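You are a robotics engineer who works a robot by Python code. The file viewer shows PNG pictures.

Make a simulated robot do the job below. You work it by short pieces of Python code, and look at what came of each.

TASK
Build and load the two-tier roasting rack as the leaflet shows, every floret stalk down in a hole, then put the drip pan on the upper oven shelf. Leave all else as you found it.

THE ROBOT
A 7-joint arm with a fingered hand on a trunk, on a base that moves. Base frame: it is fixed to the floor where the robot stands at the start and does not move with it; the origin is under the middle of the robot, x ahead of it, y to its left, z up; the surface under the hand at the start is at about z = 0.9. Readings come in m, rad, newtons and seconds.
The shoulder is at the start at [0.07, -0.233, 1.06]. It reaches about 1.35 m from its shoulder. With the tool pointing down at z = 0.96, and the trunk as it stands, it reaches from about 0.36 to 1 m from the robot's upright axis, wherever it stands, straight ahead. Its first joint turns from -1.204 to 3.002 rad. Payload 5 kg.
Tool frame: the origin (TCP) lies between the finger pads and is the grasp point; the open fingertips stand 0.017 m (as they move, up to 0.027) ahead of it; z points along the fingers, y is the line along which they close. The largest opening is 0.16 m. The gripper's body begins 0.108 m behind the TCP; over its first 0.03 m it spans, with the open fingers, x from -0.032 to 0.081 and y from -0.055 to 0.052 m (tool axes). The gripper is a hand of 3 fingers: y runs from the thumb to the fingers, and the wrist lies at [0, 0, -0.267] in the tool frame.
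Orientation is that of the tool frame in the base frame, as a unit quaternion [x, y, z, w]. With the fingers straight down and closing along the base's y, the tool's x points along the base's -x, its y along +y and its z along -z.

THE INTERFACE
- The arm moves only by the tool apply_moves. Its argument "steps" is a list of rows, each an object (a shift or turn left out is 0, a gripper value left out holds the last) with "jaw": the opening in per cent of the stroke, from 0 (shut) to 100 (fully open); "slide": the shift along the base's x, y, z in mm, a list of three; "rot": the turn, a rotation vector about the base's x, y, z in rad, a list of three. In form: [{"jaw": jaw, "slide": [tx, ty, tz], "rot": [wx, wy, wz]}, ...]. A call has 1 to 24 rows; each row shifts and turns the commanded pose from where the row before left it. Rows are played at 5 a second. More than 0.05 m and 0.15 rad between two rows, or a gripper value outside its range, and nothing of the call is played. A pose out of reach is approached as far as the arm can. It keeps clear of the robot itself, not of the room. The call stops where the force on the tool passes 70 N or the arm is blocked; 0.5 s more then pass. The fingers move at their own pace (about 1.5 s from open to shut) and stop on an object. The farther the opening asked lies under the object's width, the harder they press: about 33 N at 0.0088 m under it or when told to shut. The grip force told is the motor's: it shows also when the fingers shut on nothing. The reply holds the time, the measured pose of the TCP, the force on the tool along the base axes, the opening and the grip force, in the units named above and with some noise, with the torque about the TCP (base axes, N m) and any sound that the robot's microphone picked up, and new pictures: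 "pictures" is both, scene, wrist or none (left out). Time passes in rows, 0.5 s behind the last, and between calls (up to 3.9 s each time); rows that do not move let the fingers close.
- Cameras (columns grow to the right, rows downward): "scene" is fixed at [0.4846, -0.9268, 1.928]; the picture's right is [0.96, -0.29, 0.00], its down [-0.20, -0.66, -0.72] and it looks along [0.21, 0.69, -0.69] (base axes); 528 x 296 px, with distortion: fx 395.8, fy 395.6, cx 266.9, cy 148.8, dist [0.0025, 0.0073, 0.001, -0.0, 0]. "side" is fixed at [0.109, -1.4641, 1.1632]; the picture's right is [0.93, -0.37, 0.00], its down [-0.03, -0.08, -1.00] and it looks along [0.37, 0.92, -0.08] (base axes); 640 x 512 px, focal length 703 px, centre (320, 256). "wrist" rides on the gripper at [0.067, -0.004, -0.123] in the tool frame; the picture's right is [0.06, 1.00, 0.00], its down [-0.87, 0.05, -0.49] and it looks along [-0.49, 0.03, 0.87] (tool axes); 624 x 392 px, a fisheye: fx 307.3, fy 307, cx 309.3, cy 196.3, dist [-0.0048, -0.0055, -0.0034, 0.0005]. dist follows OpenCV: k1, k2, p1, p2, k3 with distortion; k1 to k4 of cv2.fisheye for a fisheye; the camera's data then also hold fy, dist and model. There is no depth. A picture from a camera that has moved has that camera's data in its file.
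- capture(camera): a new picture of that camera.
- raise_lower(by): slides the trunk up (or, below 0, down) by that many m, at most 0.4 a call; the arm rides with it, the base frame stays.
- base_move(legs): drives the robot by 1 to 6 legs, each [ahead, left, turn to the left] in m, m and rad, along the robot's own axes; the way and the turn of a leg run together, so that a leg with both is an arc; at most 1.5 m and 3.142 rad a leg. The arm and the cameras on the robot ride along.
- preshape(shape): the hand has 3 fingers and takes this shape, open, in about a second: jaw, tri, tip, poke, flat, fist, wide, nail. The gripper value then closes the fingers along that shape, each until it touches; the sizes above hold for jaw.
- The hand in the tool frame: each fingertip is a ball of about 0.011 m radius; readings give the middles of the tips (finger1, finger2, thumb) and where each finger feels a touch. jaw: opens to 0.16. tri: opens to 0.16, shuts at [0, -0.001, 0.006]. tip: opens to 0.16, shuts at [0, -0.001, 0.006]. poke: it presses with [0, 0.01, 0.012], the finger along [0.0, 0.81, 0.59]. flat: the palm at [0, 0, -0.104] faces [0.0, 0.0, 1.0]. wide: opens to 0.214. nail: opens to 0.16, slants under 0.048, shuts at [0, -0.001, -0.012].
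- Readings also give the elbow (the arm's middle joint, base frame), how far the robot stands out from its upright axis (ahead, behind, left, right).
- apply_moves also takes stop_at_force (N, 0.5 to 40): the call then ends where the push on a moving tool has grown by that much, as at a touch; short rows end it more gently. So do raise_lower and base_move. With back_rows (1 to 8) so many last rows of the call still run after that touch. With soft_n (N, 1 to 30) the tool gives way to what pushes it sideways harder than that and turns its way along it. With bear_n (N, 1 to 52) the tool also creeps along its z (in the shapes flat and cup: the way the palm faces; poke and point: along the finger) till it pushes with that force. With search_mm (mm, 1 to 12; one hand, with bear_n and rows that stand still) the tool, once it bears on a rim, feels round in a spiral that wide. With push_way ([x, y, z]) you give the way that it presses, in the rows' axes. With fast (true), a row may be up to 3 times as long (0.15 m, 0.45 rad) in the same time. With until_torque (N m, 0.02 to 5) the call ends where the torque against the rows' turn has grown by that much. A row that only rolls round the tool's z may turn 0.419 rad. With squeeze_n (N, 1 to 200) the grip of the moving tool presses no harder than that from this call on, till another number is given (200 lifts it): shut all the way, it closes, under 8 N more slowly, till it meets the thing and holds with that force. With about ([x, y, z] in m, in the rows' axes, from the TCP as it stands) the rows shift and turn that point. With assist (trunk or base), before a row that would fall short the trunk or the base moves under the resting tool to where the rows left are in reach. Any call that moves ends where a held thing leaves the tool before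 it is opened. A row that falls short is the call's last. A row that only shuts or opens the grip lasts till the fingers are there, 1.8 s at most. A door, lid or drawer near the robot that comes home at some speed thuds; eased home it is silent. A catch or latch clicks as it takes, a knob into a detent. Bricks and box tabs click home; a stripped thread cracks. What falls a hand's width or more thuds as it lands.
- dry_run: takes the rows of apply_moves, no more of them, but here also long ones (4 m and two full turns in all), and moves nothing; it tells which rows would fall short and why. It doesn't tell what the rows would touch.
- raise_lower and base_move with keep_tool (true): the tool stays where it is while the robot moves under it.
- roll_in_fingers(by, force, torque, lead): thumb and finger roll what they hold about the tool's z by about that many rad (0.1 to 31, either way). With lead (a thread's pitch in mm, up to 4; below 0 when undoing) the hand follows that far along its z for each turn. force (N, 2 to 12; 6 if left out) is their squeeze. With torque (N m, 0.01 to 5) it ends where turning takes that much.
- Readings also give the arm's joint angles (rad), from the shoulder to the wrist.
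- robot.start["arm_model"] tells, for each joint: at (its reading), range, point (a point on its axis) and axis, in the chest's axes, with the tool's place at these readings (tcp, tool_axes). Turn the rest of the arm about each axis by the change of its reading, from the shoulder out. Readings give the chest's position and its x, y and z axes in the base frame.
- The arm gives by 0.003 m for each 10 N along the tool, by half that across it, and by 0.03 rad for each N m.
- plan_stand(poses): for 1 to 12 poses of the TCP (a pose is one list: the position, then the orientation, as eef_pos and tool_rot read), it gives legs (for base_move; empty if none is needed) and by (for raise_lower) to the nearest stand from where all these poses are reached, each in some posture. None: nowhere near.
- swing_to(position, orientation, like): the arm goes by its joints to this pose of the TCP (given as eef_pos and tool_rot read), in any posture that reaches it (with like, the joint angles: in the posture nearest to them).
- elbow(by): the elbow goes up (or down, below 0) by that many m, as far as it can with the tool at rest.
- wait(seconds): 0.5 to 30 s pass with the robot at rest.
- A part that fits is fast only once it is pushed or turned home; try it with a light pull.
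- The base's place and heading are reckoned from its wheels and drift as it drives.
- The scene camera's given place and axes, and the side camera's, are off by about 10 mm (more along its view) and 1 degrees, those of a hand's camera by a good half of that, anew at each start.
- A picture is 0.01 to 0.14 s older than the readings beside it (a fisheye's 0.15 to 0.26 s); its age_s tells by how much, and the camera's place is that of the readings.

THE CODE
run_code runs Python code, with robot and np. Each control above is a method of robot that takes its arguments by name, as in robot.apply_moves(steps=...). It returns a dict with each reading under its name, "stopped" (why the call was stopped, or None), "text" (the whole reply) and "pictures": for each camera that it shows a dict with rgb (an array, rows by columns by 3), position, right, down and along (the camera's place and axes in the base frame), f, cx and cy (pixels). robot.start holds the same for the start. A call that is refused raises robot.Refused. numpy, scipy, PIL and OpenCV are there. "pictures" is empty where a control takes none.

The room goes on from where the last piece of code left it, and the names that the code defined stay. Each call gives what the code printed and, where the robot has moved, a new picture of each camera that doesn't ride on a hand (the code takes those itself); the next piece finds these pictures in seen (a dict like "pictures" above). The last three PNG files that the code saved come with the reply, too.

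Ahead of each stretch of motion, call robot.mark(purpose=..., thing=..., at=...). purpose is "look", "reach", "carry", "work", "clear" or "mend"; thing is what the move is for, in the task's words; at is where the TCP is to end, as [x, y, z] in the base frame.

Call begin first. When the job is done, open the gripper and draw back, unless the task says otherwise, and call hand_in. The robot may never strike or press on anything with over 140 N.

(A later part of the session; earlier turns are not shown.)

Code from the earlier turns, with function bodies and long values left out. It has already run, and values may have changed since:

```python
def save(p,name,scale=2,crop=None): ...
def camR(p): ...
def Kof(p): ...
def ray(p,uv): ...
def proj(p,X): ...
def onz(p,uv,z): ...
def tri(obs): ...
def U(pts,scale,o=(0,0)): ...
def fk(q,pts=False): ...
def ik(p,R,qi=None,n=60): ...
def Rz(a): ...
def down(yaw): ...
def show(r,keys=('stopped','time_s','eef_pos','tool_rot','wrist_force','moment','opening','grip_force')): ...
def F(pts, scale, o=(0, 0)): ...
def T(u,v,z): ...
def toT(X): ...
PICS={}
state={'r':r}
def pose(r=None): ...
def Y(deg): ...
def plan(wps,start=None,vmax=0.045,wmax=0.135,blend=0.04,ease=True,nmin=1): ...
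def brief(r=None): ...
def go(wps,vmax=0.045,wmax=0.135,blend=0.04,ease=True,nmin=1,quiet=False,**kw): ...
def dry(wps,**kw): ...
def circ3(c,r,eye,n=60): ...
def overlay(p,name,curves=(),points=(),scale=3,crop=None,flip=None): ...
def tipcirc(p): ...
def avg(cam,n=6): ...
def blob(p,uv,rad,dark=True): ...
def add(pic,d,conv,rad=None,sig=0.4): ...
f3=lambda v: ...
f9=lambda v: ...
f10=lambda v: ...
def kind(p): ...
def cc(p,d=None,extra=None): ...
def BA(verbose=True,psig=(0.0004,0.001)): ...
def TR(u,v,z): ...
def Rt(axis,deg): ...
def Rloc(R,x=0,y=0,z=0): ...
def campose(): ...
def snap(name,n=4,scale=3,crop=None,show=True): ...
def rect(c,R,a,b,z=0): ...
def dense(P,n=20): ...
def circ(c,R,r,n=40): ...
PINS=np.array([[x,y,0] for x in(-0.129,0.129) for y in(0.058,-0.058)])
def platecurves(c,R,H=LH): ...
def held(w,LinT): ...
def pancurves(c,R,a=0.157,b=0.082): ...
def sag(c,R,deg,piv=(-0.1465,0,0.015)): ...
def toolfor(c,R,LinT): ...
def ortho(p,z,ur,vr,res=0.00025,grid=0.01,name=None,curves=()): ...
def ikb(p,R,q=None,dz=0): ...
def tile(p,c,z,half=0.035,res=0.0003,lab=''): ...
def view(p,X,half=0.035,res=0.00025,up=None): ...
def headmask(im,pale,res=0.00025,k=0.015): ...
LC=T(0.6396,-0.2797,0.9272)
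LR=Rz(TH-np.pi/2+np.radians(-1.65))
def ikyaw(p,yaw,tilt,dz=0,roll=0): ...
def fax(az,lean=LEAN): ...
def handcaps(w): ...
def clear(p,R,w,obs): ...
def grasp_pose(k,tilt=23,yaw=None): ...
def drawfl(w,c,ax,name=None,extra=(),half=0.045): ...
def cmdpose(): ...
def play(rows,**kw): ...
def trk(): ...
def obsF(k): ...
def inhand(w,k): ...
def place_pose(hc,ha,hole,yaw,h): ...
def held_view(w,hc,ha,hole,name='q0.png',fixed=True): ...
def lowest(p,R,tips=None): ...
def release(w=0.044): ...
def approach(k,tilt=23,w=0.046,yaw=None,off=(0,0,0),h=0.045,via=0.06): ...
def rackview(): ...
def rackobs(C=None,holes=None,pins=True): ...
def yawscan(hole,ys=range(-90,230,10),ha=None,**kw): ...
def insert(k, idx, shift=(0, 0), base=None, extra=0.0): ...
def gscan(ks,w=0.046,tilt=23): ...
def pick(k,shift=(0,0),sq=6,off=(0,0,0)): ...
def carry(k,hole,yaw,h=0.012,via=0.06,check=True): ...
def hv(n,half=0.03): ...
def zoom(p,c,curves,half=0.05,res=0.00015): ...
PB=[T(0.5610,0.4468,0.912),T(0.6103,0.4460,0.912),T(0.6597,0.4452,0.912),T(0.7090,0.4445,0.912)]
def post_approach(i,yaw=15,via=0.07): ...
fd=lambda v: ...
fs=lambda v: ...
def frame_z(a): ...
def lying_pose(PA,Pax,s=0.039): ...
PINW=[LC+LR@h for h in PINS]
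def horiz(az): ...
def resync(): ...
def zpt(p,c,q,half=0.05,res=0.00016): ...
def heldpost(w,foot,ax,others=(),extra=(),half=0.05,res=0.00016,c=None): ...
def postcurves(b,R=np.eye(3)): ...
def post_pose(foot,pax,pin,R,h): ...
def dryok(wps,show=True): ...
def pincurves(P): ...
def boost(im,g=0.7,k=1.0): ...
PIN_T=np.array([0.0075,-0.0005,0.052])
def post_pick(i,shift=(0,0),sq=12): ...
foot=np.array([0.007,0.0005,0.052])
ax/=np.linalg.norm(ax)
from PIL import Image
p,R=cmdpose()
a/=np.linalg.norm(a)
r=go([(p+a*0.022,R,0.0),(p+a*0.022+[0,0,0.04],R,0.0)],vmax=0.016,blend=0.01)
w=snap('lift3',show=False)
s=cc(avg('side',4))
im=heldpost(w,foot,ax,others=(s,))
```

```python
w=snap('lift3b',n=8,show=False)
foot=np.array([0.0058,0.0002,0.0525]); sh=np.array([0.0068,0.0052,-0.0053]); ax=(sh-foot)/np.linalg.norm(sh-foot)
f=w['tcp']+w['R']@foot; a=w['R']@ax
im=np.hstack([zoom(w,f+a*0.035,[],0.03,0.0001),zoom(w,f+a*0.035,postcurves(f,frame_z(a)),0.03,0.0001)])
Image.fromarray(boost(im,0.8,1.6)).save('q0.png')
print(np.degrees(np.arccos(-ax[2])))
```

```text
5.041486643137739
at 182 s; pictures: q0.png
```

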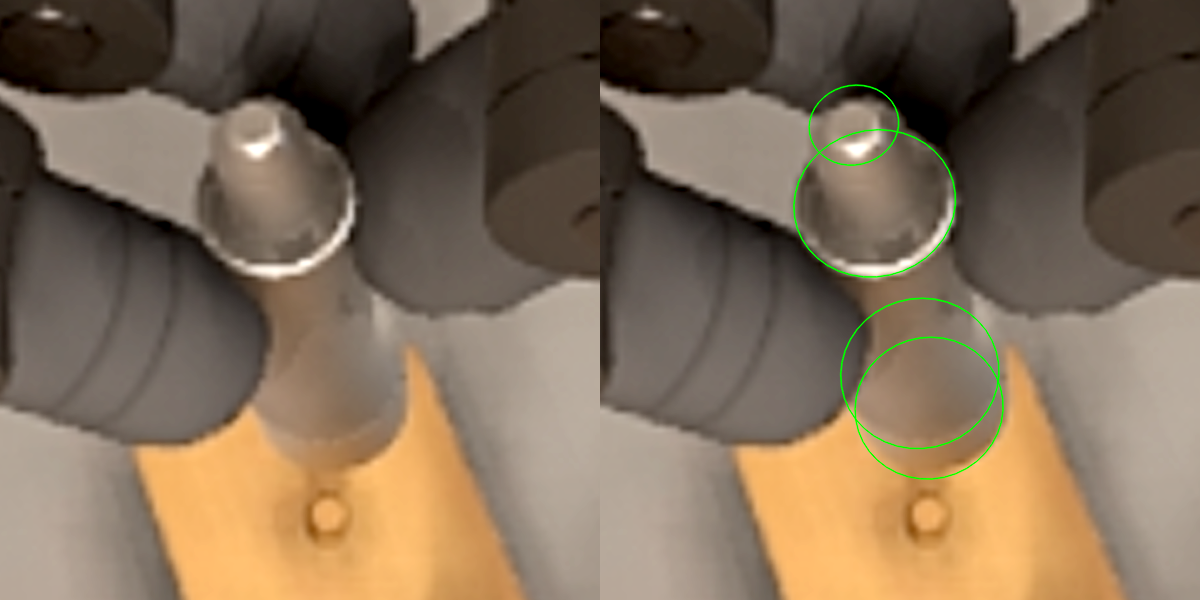

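```python
foot=np.array([0.0048,-0.0002,0.0525]); sh=np.array([0.0068,0.0052,-0.0053]); ax=(sh-foot)/np.linalg.norm(sh-foot)
pin=PINW[2]
pp,Rp=post_pose(foot,ax,pin,Y(-25),0.019)
print(toT(pp),Rp@ax, toT(pp+Rp@foot))
p,R=cmdpose()
wps=[(T(0.70,0.30,1.04),R,0.0),(pp*[1,1,0]+[0,0,1.04],Rp,0.0),(pp,Rp,0.0)]
print(dryok(wps))
robot.mark(purpose='carry',thing='post',at=list(pp))
r=go(wps,blend=0.03)
def hover_view(name,pin,half=0.03):
    w=snap(name,n=5,show=False); s=cc(avg('side',8))
    f=w['tcp']+w['R']@foot; a=w['R']@ax
    cur=postcurves(f,frame_z(a))+pincurves(pin+[0,0,0.002])
    res=half/300
    top=np.hstack([zoom(w,f,[],half,res),zoom(s,f,[],half,res)])
    bot=np.hstack([zoom(w,f,cur,half,res),zoom(s,f,cur,half,res)])
    Image.fromarray(boost(np.vstack([top,bot]),0.8,1.0)).save('q0.png')
    return w,s
w,s=hover_view('hov2',pin)
```

```text
[ 0.6979 -0.4173  0.9983] [ 0. -0.  1.] [ 0.6939 -0.4103  0.9462]
True
t 187.7 uvz [ 0.6982 -0.416   0.9995] F [0.2, -0.4, -0.7] M [0.03, -0.04, -0.02] open 0.0023 grip 12.1 q [1.988, 1.239, -2.253, 1.658, -1.229, 0.187, 0.831] 
    ['touch: [[0.0102, 0.0086, 0.0061], -, [0.0026, -0.0033, 0.0054]]', "joints allow a turn about the tool's z of: [2.094, -3.84]"]
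    err mm [0.3 1.3 1.2] deg [ 0.02 -0.07 -0.19] rows 22
at 188 s; pictures: scene, side, q0.png
```

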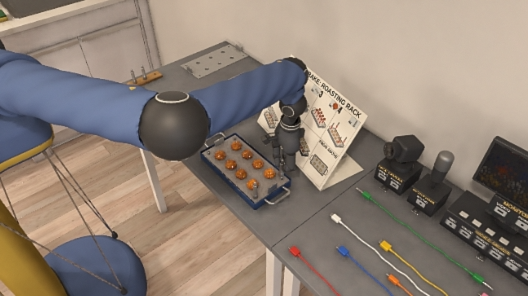

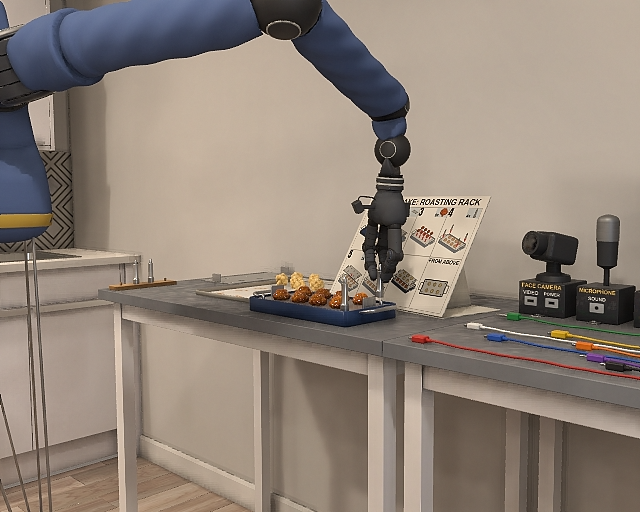

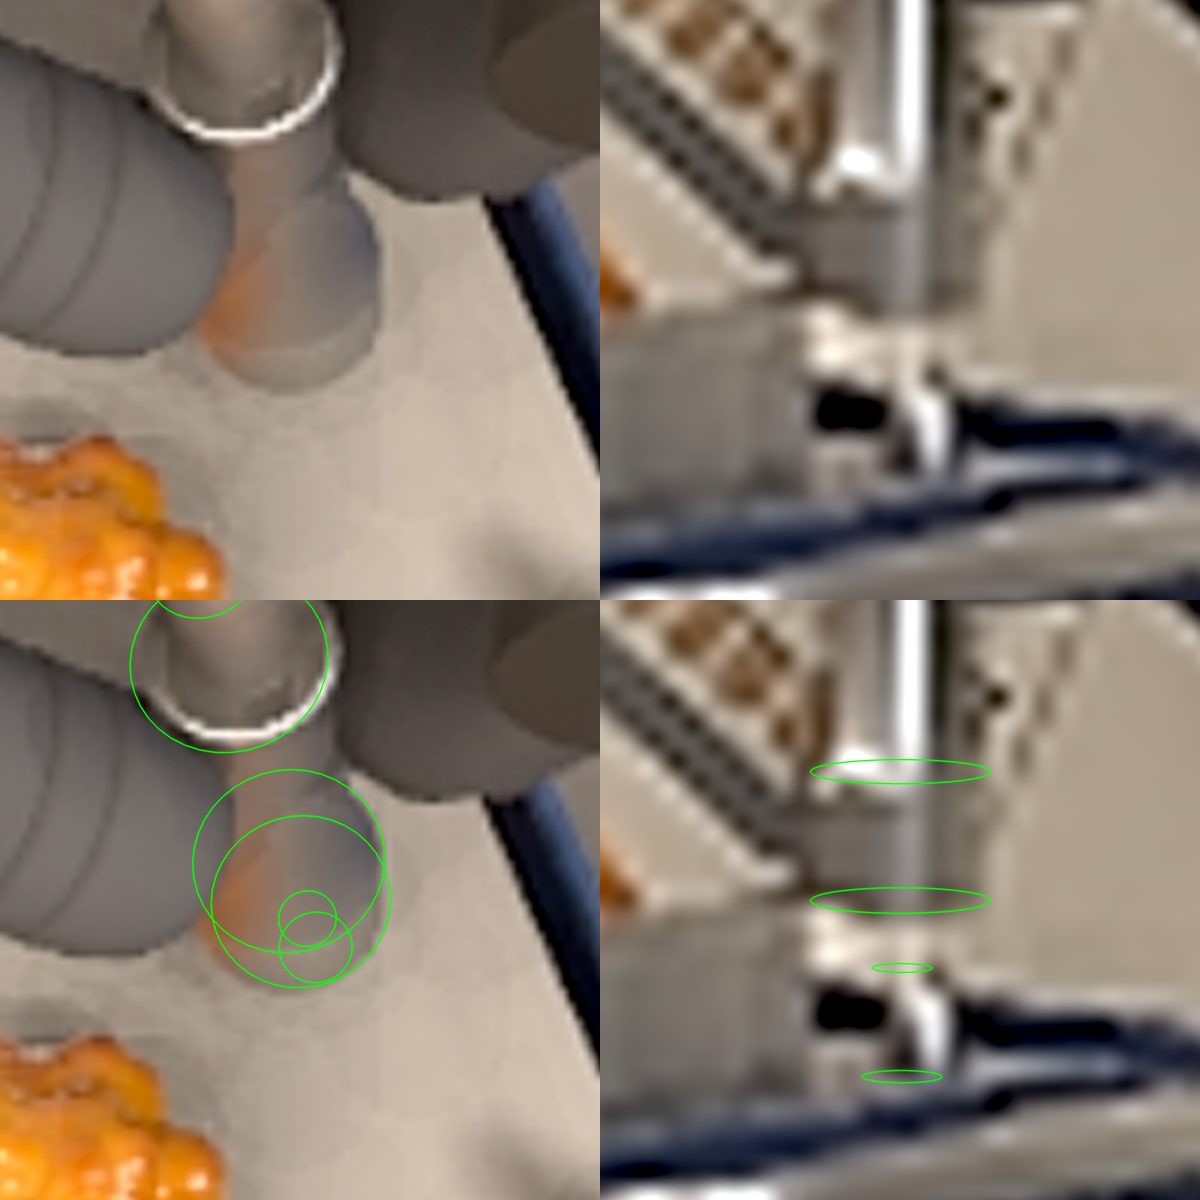

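```python
foot=np.array([0.0050,0.0009,0.0525]); sh=np.array([0.0062,0.0043,-0.0055]); ax=(sh-foot)/np.linalg.norm(sh-foot)
f=w['tcp']+w['R']@foot; a=w['R']@ax
print(toT(f),toT(a), toT(pin))
cur=platecurves(LC+[0,0,0.0018],LR)+postcurves(f,frame_z(a))+pincurves(pin+[0,0,0.002])+postcurves(PINW[3]+[0,0,0.002])
im=np.hstack([zoom(w,pin+T(-0.03,0,0),[],0.085,0.00025),zoom(w,pin+T(-0.03,0,0),cur,0.085,0.00025)])
Image.fromarray(boost(im,0.8,1.0)).save('q0.png')
print(PINS)
```

```text
[ 0.6941 -0.4091  0.9471] [-0.004  -0.0352  0.9994] [ 0.6939 -0.4103  0.9272]
[[-0.129  0.058  0.   ]
 [-0.129 -0.058  0.   ]
 [ 0.129  0.058  0.   ]
 [ 0.129 -0.058  0.   ]]
at 188 s; pictures: q0.png
```

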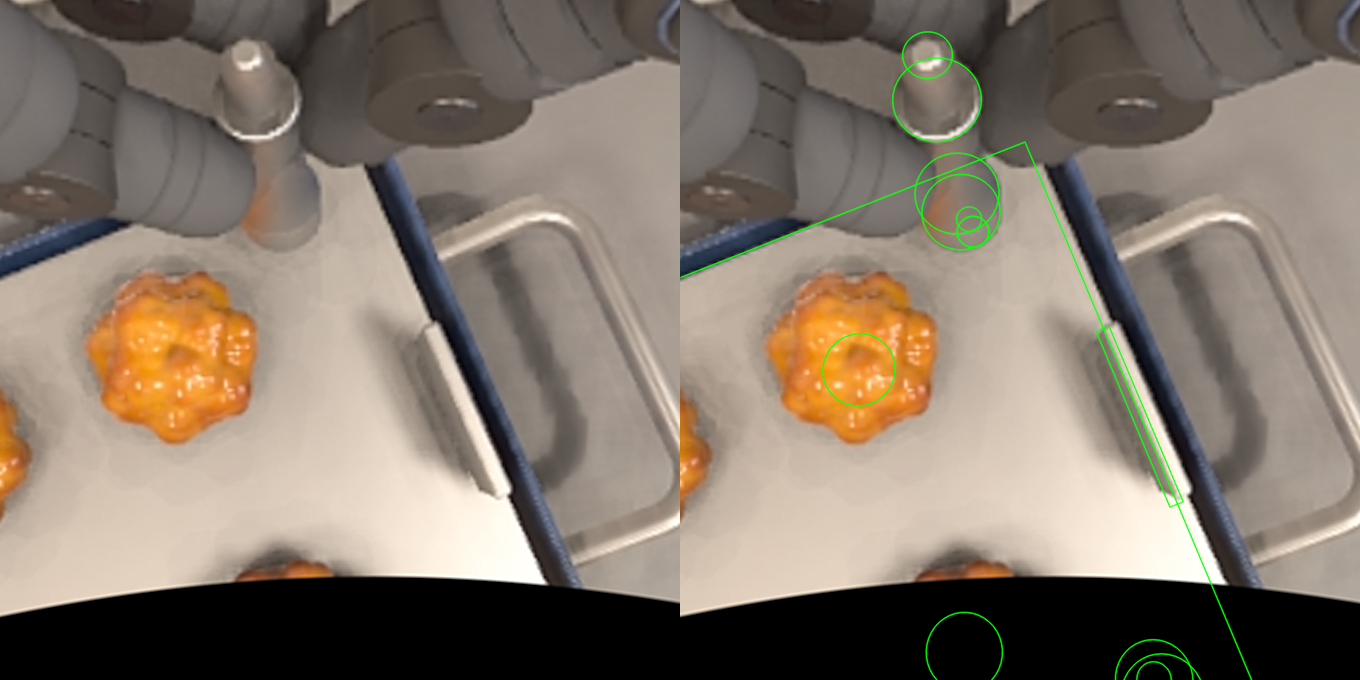

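```python
c=[]
for k,p_ in PICS.items():
    try:
        uv=np.array(proj(p_,pin)).ravel()
        d=np.linalg.norm(p_['position']-pin)
        if 0<uv[0]<624 and 0<uv[1]<392 and d<0.33: c.append((k,uv.round(0).tolist(),round(d,3)))
    except Exception as e: pass
print(c)
```

```text
[('w0', [225.0, 111.0], np.float64(0.281)), ('f_o5', [171.0, 10.0], np.float64(0.131)), ('d_o8', [250.0, 132.0], np.float64(0.188)), ('f_o8', [253.0, 134.0], np.float64(0.172)), ('d_o6', [158.0, 172.0], np.float64(0.209)), ('f_o6', [148.0, 176.0], np.float64(0.197)), ('l_g', [321.0, 188.0], np.float64(0.276)), ('l_h', [315.0, 186.0], np.float64(0.278)), ('l_i', [317.0, 168.0], np.float64(0.273)), ('hov2', [307.0, 134.0], np.float64(0.206))]
at 188 s; pictures: none, as the robot has not moved
```

```python
ims=[]
for k in ['f_o8','d_o6','l_i','hov2']:
    im=ortho(PICS[k],0.929,(0.60,0.73),(-0.45,-0.35),res=0.00018,grid=0.01)
    ims.append(np.array(im))
print(ims[0].shape)
Image.fromarray(np.vstack([np.hstack(ims[:2]),np.hstack(ims[2:])])).save('q0.png')
```

```text
(723, 556, 3)
at 188 s; pictures: q0.png
```

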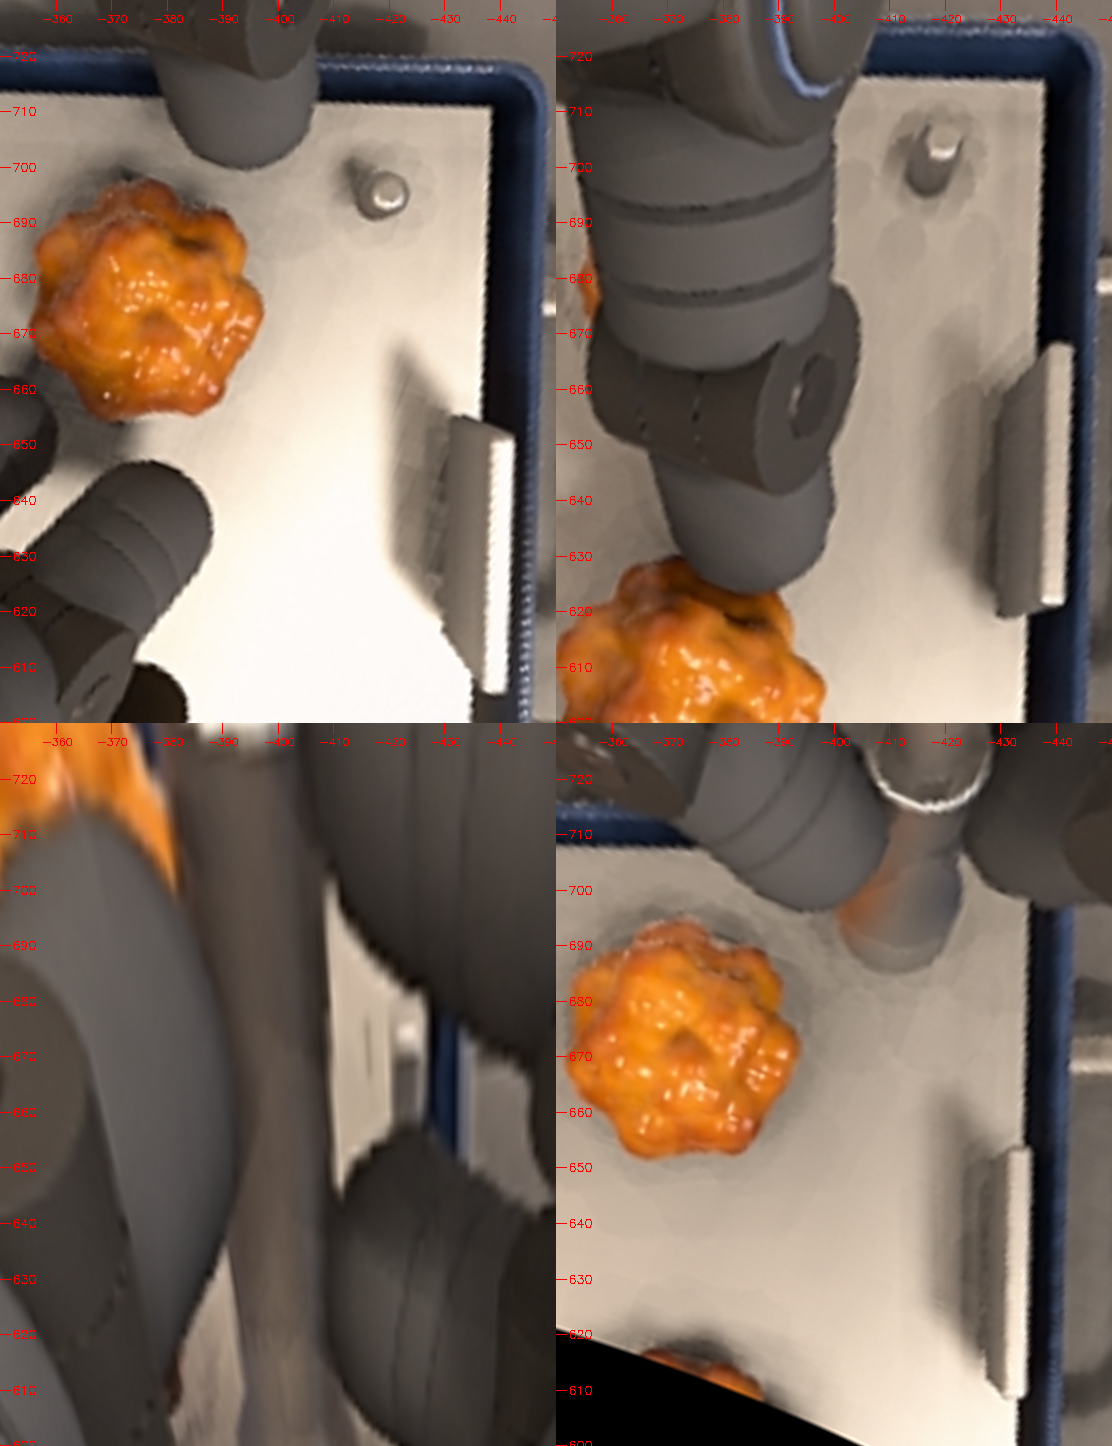

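```python
print(toT(LC), [toT(x) for x in np.array(platecurves(LC+[0,0,0.0018],LR)[0])[::max(1,len(platecurves(LC,LR)[0])//8)]])
ims=[]
for k in ['f_o8','hov2']:
    im=ortho(PICS[k],0.929,(0.60,0.73),(-0.45,-0.32),res=0.0002,grid=0.01,curves=platecurves(LC+[0,0,0.0018],LR)+pincurves(pin+[0,0,0.0018]))
    ims.append(np.array(im))
Image.fromarray(np.hstack(ims)).save('q0.png')
print(toT(w['position']),w['position'], toT(PICS['f_o8']['position']))
```

```text
[ 0.6396 -0.2797  0.9272] [array([ 0.7102, -0.4318,  0.929 ]), array([ 0.7148, -0.274 ,  0.929 ]), array([ 0.7189, -0.1319,  0.929 ]), array([ 0.64  , -0.1296,  0.929 ]), array([ 0.569 , -0.1276,  0.929 ]), array([ 0.5644, -0.2854,  0.929 ]), array([ 0.5603, -0.4275,  0.929 ]), array([ 0.6392, -0.4298,  0.929 ])]
[ 0.6372 -0.4041  1.1239] [ 0.7459 -0.1139  1.1239] [ 0.6758 -0.384   1.0962]
at 188 s; pictures: q0.png
```

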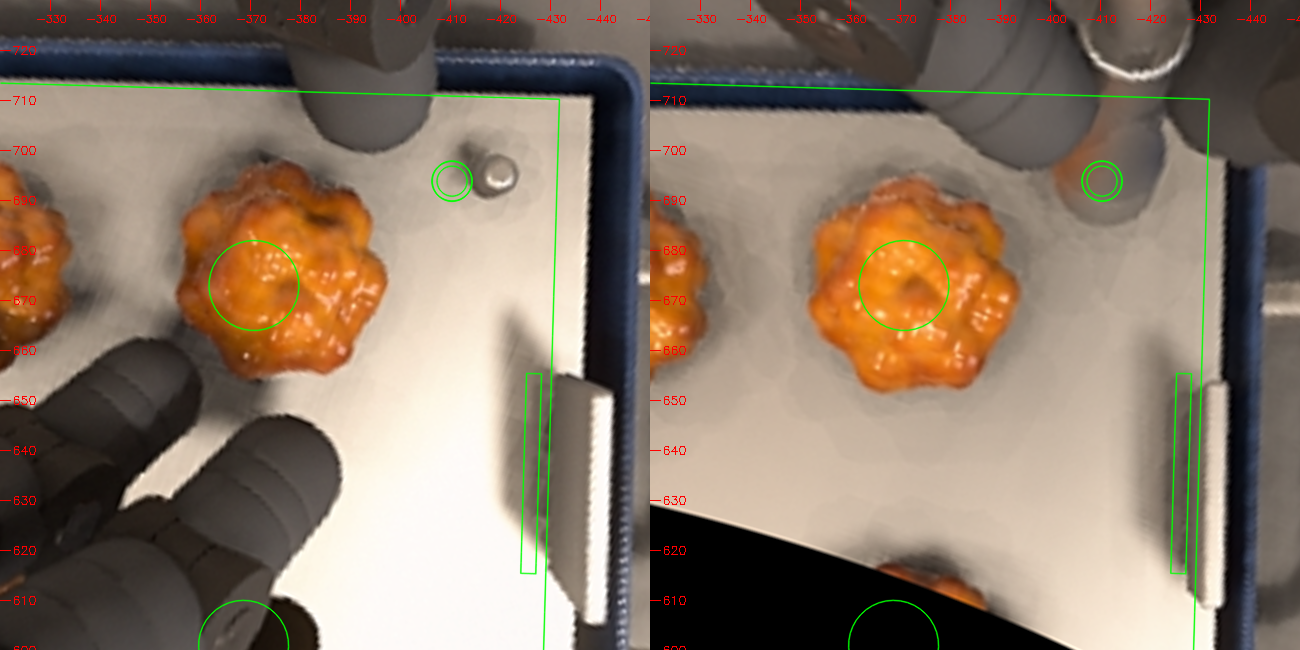

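```python
print('cal' in PICS['hov2'])
w2=snap('hov2b',n=6,show=False)
ims=[]
for p_ in [cc(PICS['f_o8']),w2]:
    im=ortho(p_,0.929,(0.60,0.73),(-0.45,-0.32),res=0.0002,grid=0.01,curves=platecurves(LC+[0,0,0.0018],LR)+pincurves(pin+[0,0,0.0018]))
    ims.append(np.array(im))
Image.fromarray(np.hstack(ims)).save('q0.png')
print(toT(w2['tcp']+w2['R']@foot), toT(cmdpose()[0]+cmdpose()[1]@foot))
```

```text
False
[ 0.6941 -0.4091  0.9471] [ 0.6941 -0.4092  0.9463]
at 188 s; pictures: q0.png
```

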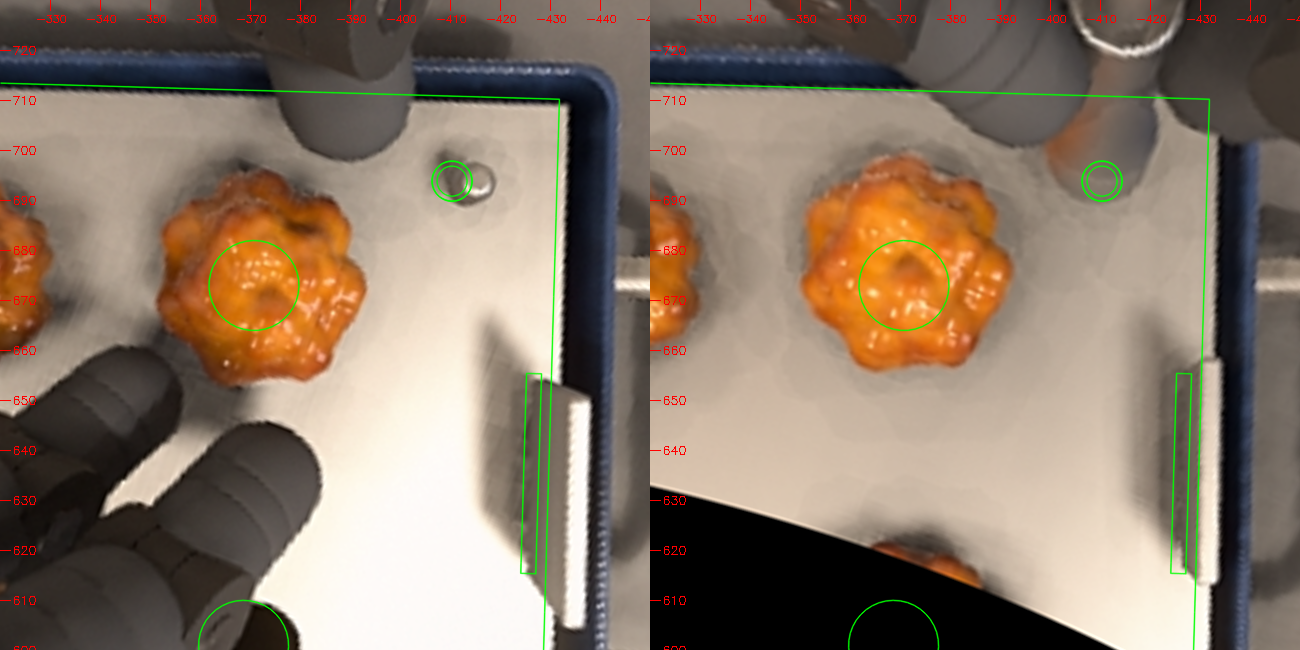

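```python
pin=T(0.6941,-0.4138,0.9272)
pp,Rp=post_pose(foot,ax,pin,Y(-25),0.0155)
r=go([(pp,Rp,0.0)],vmax=0.004,wmax=0.03)
w,s=hover_view('hov2c',pin)
im=ortho(w,0.929,(0.62,0.73),(-0.45,-0.32),res=0.0002,grid=0.01,curves=platecurves(LC+T(0,-0.003,0.0018),LR)+pincurves(pin+[0,0,0.0018]))
Image.fromarray(np.array(im)).save('q1.png')
print(toT(w['tcp']+w['R']@foot))
```

```text
t 188.6 uvz [ 0.6991 -0.4203  0.9962] F [0.0, -0.2, -0.7] M [0.01, 0.02, 0.01] open 0.0023 grip 11.8 q [1.984, 1.229, -2.257, 1.662, -1.236, 0.155, 0.84] 
    ['touch: [[0.0098, 0.0091, 0.0058], -, [0.0037, -0.0027, 0.005]]', "joints allow a turn about the tool's z of: [2.094, -3.84]"]
    err mm [ 1.2 -0.3  1.3] deg [-0.16  0.12 -0.07] rows 2
[ 0.6944 -0.4144  0.9416]
at 189 s; pictures: scene, side, q0.png, q1.png
```

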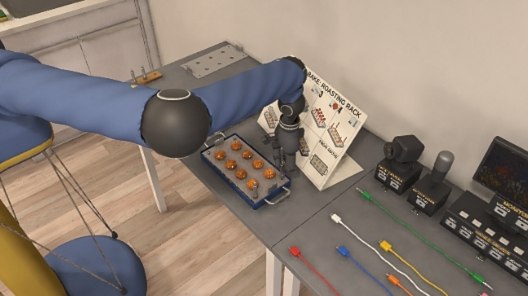

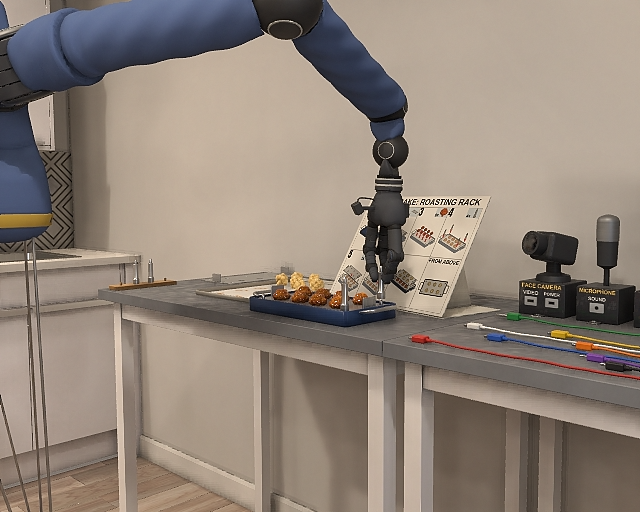

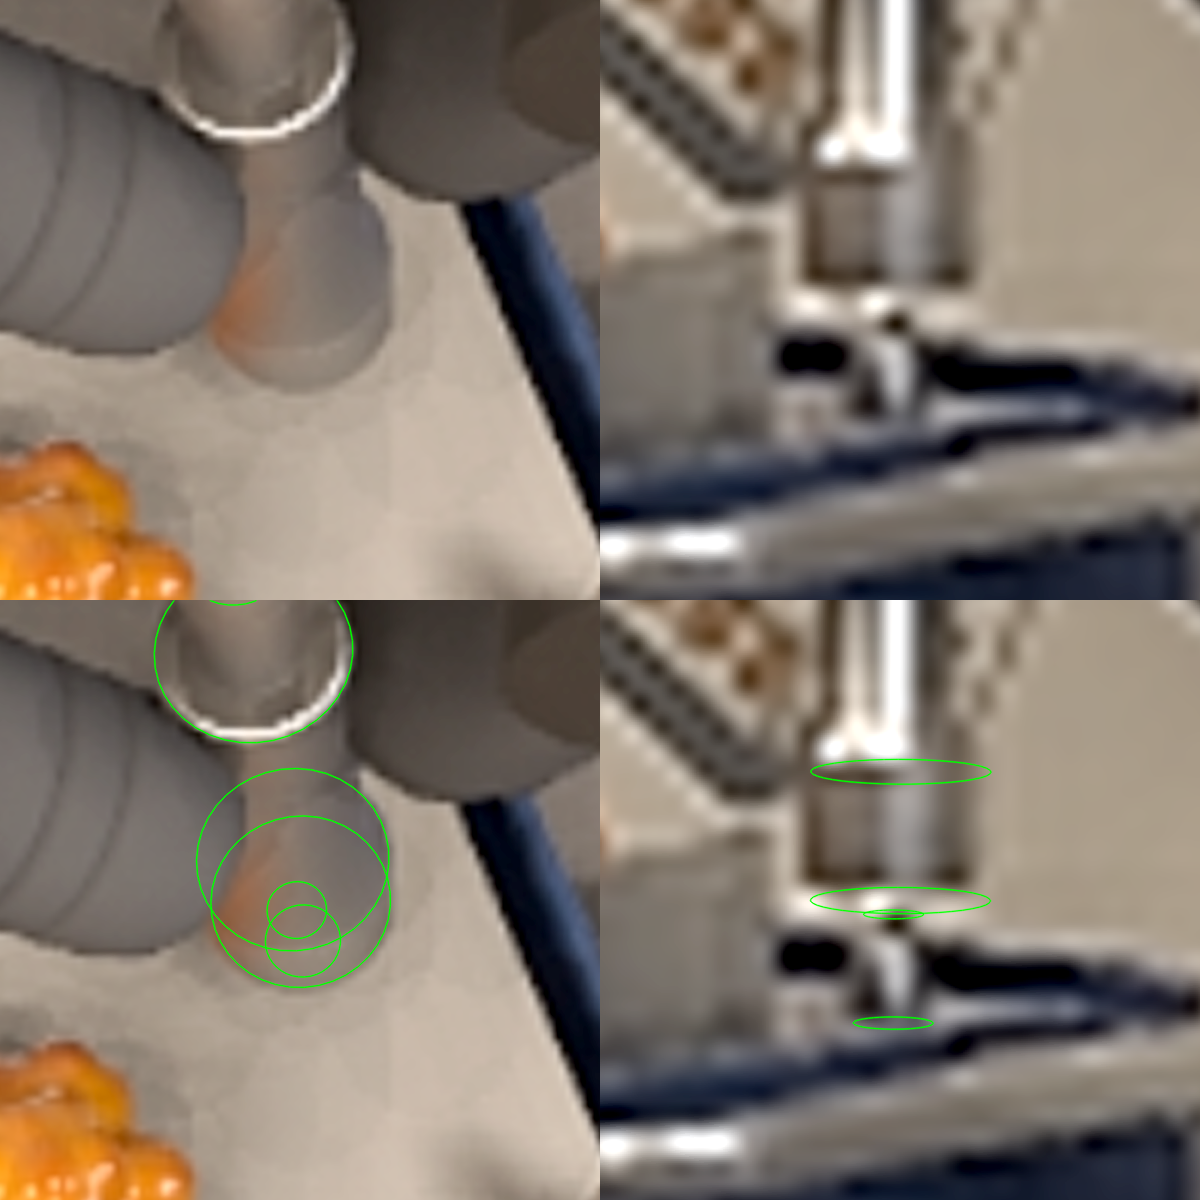

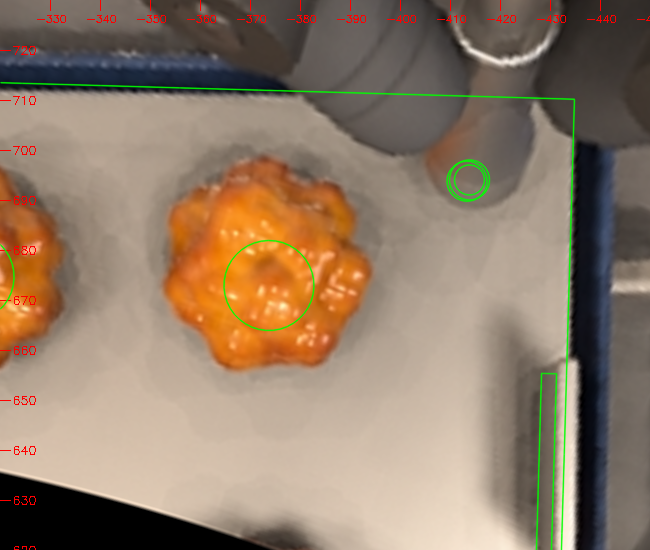

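```python
p,R=cmdpose()
robot.mark(purpose='work',thing='post',at=list(p-[0,0,0.016]))
r=go([(p-[0,0,0.017],R,0.0)],vmax=0.002,stop_at_force=4.0)
print(r['text'])
w,s=hover_view('seat2',pin)
print(toT(w['tcp']+w['R']@foot))
```

```text
t 191.2 uvz [ 0.6976 -0.4207  0.982 ] F [1.2, 1.1, 0.2] M [-0.01, 0.02, 0.02] open 0.0023 grip 11.8 q [1.957, 1.227, -2.253, 1.656, -1.215, 0.148, 0.84] STOP:stopped in row 10: the force on the tool changed by as much as was asked; the commanded pose now lies on the row's line, as far along as the tool got
    ['touch: [[0.0101, 0.0092, 0.0063], -, [0.0028, -0.0038, 0.0047]]', "joints allow a turn about the tool's z of: [2.094, -3.84]", 'heard: snap', "stopped in row 10: the force on the tool changed by as much as was asked; the commanded pose now lies on the row's line, as far along as the tool got"]
    err mm [-0.3 -0.7  4.1] deg [-0.16  0.   -0.07] rows 10
time_s: 191.2
eef_pos: [0.8079, -0.1048, 0.982]
tool_rot: [0.012, 0.999, 0.028, -0.01]
wrist_force: [1.2, 1.1, 0.2]
moment: [-0.01, 0.02, 0.02]
opening: 0.0023
grip_force: 11.8
shape: tip
fingertips: [[0.0143, 0.0149, 0.0053], [-0.0145, 0.0041, 0.0029], [0.0006, -0.0109, 0.0057]]
touch: [[0.0101, 0.0092, 0.0063], -, [0.0028, -0.0038, 0.0047]]
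joint angles: [1.957, 1.227, -2.253, 1.656, -1.215, 0.148, 0.84]
elbow: [0.4857, -0.3679, 1.48]
joints allow a turn about the tool's z of: [2.094, -3.84]
trunk travel left (down, up): [-0.81, 0.13]
robot x, y, heading: [-0.0705, 0.2111, 0.408]
stands out: [0.738, 0.28, 0.28, 0.849]
chest position: [-0.064, 0.2056, 1.4197]
chest axes: [[0.9169, 0.3991, -0.0035], [-0.3991, 0.9169, 0.0061], [0.0056, -0.0042, 1.0]]
heard: snap
stopped in row 10: the force on the tool changed by as much as was asked; the commanded pose now lies on the row's line, as far along as the tool got
[ 0.6944 -0.4139  0.9289]
at 191 s; pictures: scene, side, q0.png
```

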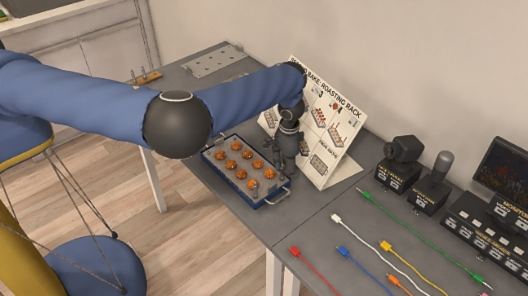

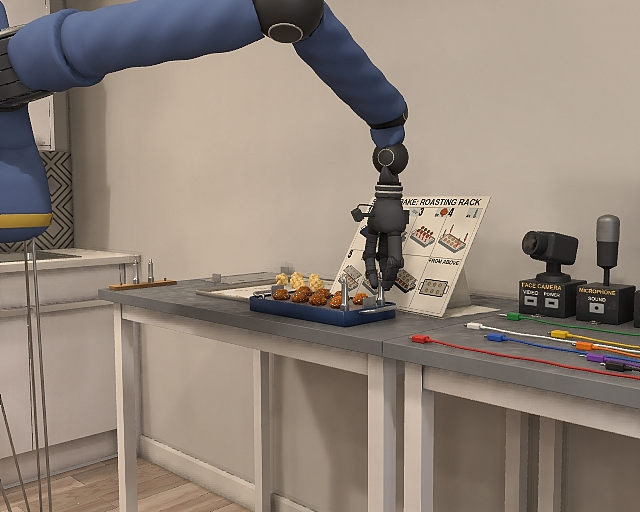

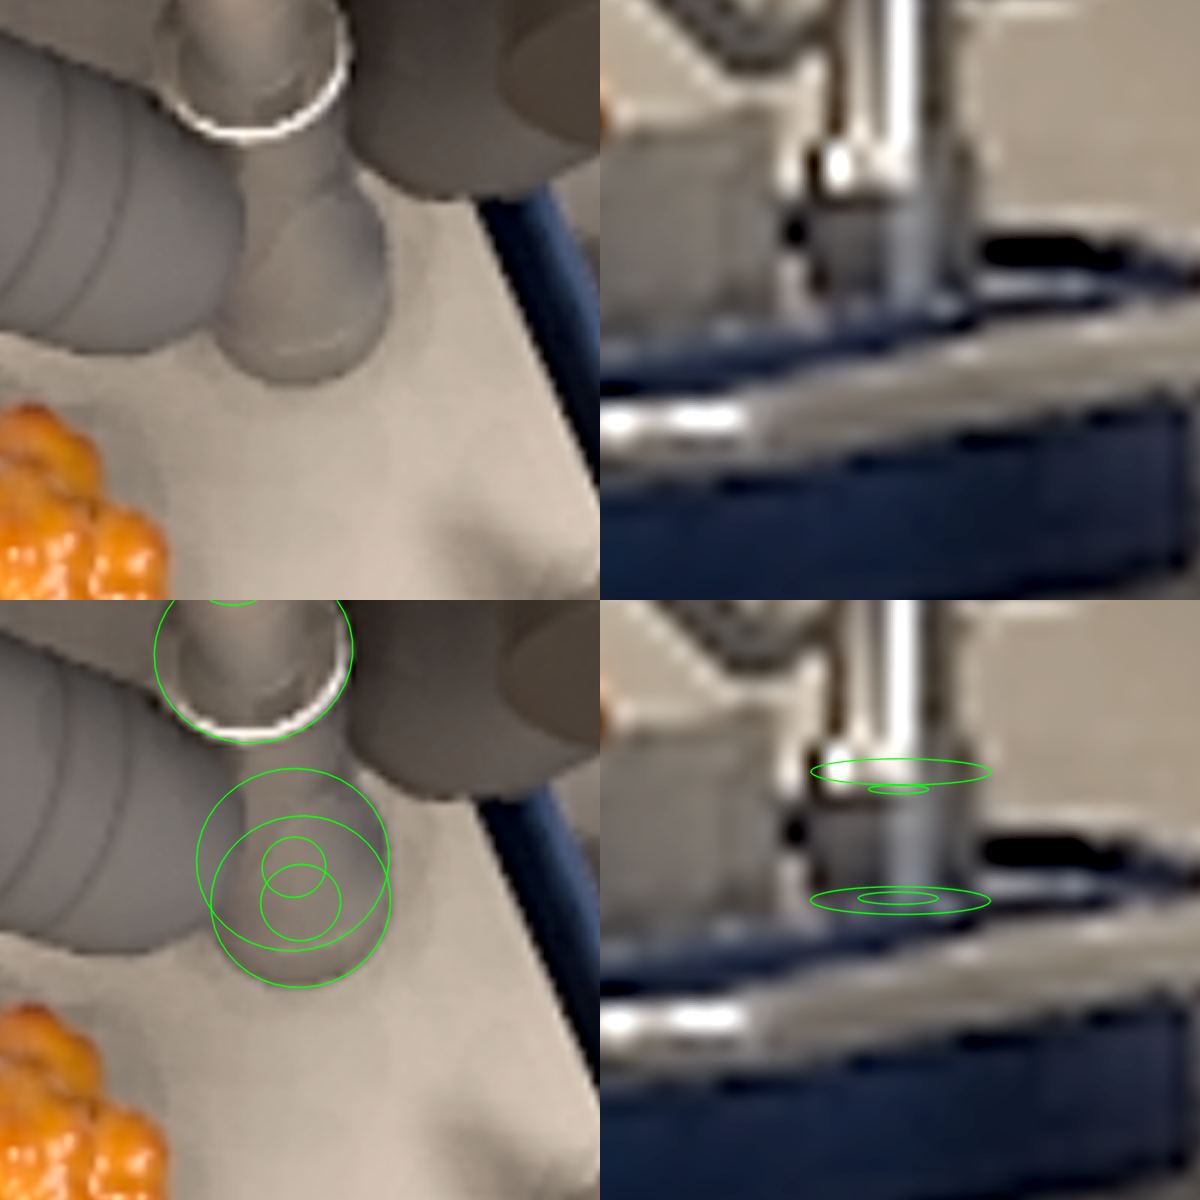

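```python
print(toT(cmdpose()[0]))
resync()
PINW[2]=pin
PIN_T=np.array([0.0070,0.0028,0.052])
robot.mark(purpose='clear',thing='post',at=list(cmdpose()[0]+[0,0,0.05]))
r=play([{'jaw':20,'slide':[0,0,0.3]},{'jaw':20,'slide':[0,0,0.5]}])
state['jaw']=0.032
print(r['text'].split('\n')[6:10])
im=post_approach(2,yaw=-25)
Image.fromarray(boost(im)).save('q0.png')
```

```text
[ 0.6979 -0.4204  0.9816]
['grip_force: 0.1', 'shape: tip', 'fingertips: [[0.0149, 0.0275, 0.0074], [-0.0149, 0.0263, 0.0061], [-0.0001, -0.0279, 0.0049]]', 'joint angles: [1.958, 1.23, -2.253, 1.66, -1.216, 0.147, 0.838]']
t 198.6 uvz [0.6675 0.4409 1.0075] F [0.4, -0.1, 0.2] M [-0.04, 0.01, 0.03] open 0.0314 grip 0.1 q [1.754, -0.023, -1.901, 1.686, -1.216, 0.141, 2.135] 
    ["joints allow a turn about the tool's z of: [0.873, -4.538]"]
    err mm [ 2.   0.2 -1.5] deg [0.   0.23 0.15] rows 23
    cam-cmd mm [ 2.5 -1.2 -2.3] deg [0.19 0.09 0.09]
at 199 s; pictures: scene, side, q0.png
```

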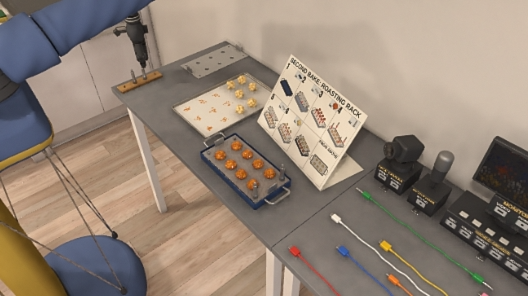

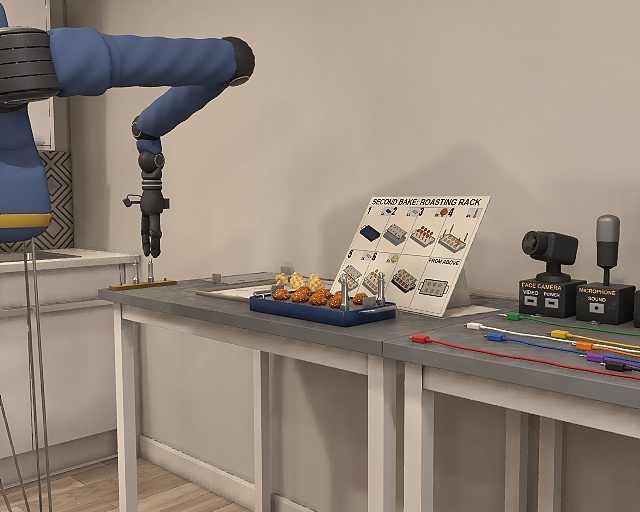

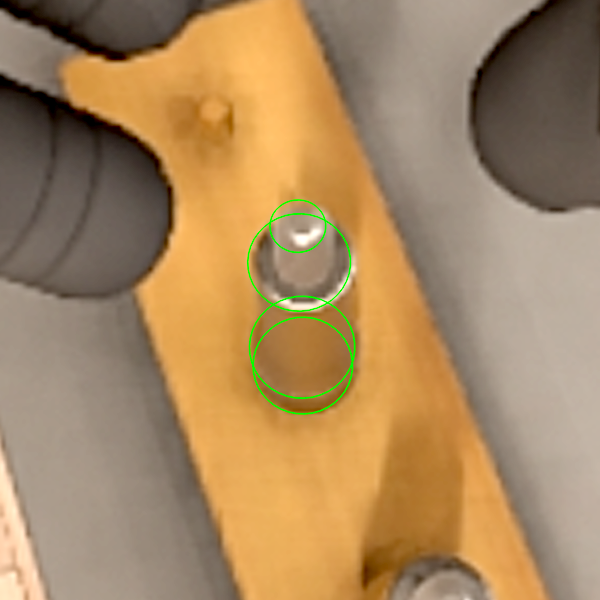

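```python
im=post_pick(2,shift=(0.0,-0.4))
Image.fromarray(boost(im)).save('q0.png')
```

```text
t 201.3 uvz [0.6641 0.4416 0.9632] F [-0.6, -0.2, -0.2] M [0.03, 0.03, -0.03] open 0.0031 grip 12.4 q [1.707, -0.035, -1.939, 1.669, -1.185, 0.098, 2.129] 
    ['mean force: [-0.1, 0.37, 0.16]', 'touch: [[0.0096, 0.0094, 0.0073], -, [0.0022, -0.0032, 0.0042]]', "joints allow a turn about the tool's z of: [0.873, -4.363]"]
[[0.0154, 0.0146, 0.0067], [-0.0148, 0.0044, 0.0033], [-0.0004, -0.0109, 0.0048]]
at 201 s; pictures: scene, side, q0.png
```

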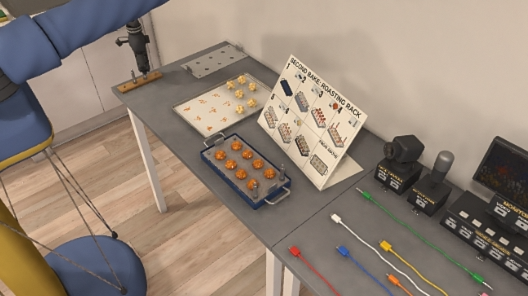

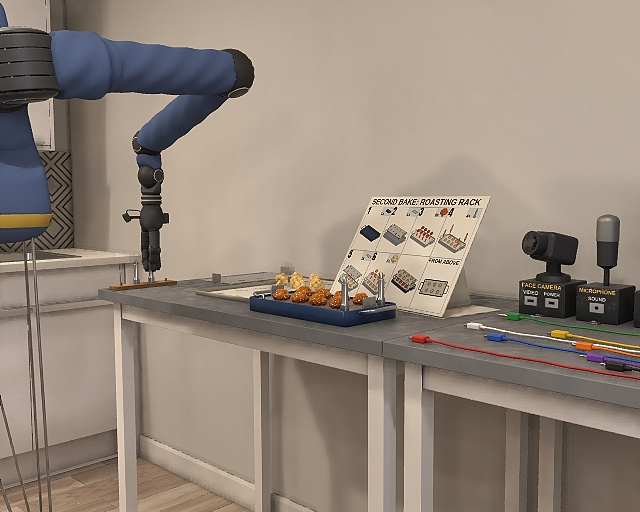

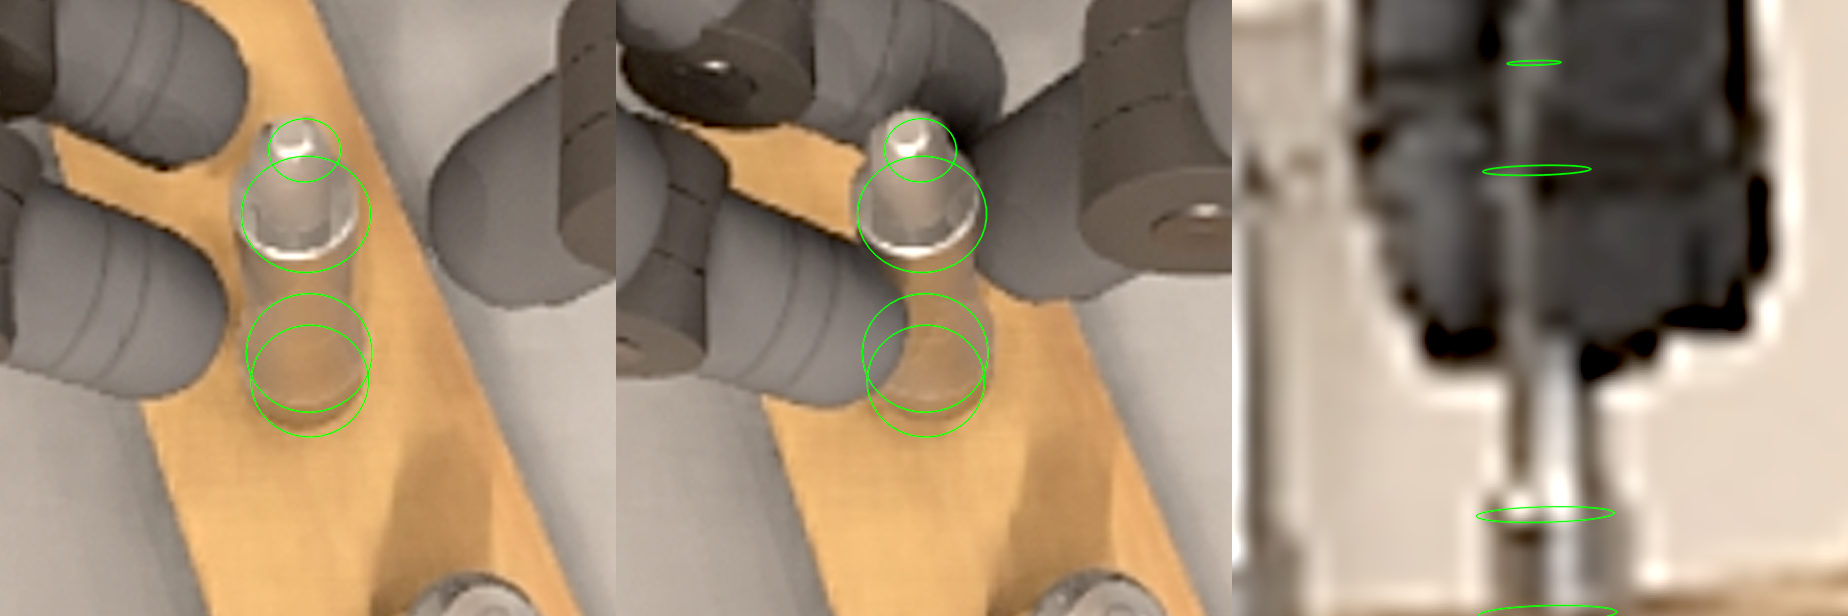

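```python
foot=np.array([0.0048,0.0022,0.0522]); sh=np.array([0.0056,0.0034,-0.0056]); ax=(sh-foot)/np.linalg.norm(sh-foot)
def post_carry(pin,yaw=-25,h=0.018):
    pp,Rp=post_pose(foot,ax,pin,Y(yaw),h)
    p,R=cmdpose()
    robot.mark(purpose='carry',thing='post',at=list(pp))
    u0=toT(p)
    a=[(p+[0,0,0.025],R,0.0)]
    wps=[(p+[0,0,0.080],R,0.0),(pp*[1,1,0]+[0,0,1.043],Rp,0.0),(pp,Rp,0.0)]
    rows1,e1=plan(a,vmax=0.012,ease=False)[:2]
    print(len(rows1))
    r=go(a+wps,blend=0.03)
    return r
pin=T(0.7016,-0.1535,0.9272)
pp,Rp=post_pose(foot,ax,pin,Y(-25),0.018)
p,R=cmdpose()
wps=[(p+[0,0,0.082],R,0.0),(pp*[1,1,0]+[0,0,1.043],Rp,0.0),(pp,Rp,0.0)]
rows=plan(wps,blend=0.03)[0]
print([np.round(x['slide'],0).tolist() for x in rows[:6]])
```

```text
[[0.0, 0.0, 24.0], [1.0, -2.0, 42.0], [13.0, -24.0, 16.0], [20.0, -39.0, -0.0], [20.0, -39.0, -0.0], [20.0, -39.0, -0.0]]
at 201 s; pictures: none, as the robot has not moved
```

```python
def softstart(rows,fr=(0.3,0.7)):
    r0=rows[0]; out=[]
    for f_ in fr:
        d=dict(r0); d['slide']=[float(x*f_) for x in r0.get('slide',[0,0,0])]; d['rot']=[float(x*f_) for x in r0.get('rot',[0,0,0])]; out.append(d)
    return out+list(rows[1:])
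def post_carry(pin,yaw=-25,h=0.018):
    pp,Rp=post_pose(foot,ax,pin,Y(yaw),h)
    p,R=cmdpose()
    robot.mark(purpose='carry',thing='post',at=list(pp))
    wps=[(p*[1,1,0]+[0,0,1.045],R,0.0),(pp*[1,1,0]+[0,0,1.043],Rp,0.0),(pp,Rp,0.0)]
    r=play(softstart(plan(wps,blend=0.03)[0])); brief(r)
    print(toT(cmdpose()[0]),toT(pp))
    return r
r=post_carry(pin)
w,s=hover_view('hov0',pin)
def pl_ortho(w,pin,name='q1.png',du=0.06,dv=0.065):
    u,v,_=toT(pin)
    im=ortho(w,0.929,(u-du,u+0.035),(v-dv,v+dv),res=0.00016,grid=0.01,curves=platecurves(LC+T(0,-0.003,0.0018),LR)+pincurves(pin+[0,0,0.0018]))
    Image.fromarray(np.array(im)).save(name)
pl_ortho(w,pin)
print(toT(w['tcp']+w['R']@foot))
```

```text
t 206.3 uvz [ 0.7074 -0.1583  0.9988] F [-0.7, 0.5, -0.9] M [0.0, 0.01, -0.02] open 0.0017 grip 12.0 q [1.904, 0.946, -2.166, 1.948, -1.187, 0.072, 1.384] 
    ['touch: [[0.0098, 0.0087, 0.0075], -, [0.0024, -0.003, 0.0047]]', "joints allow a turn about the tool's z of: [1.571, -4.363]"]
[ 0.7052 -0.1588  0.9973] [ 0.7052 -0.1588  0.9973]
[ 0.7043 -0.152   0.9454]
at 206 s; pictures: scene, side, q0.png, q1.png
```

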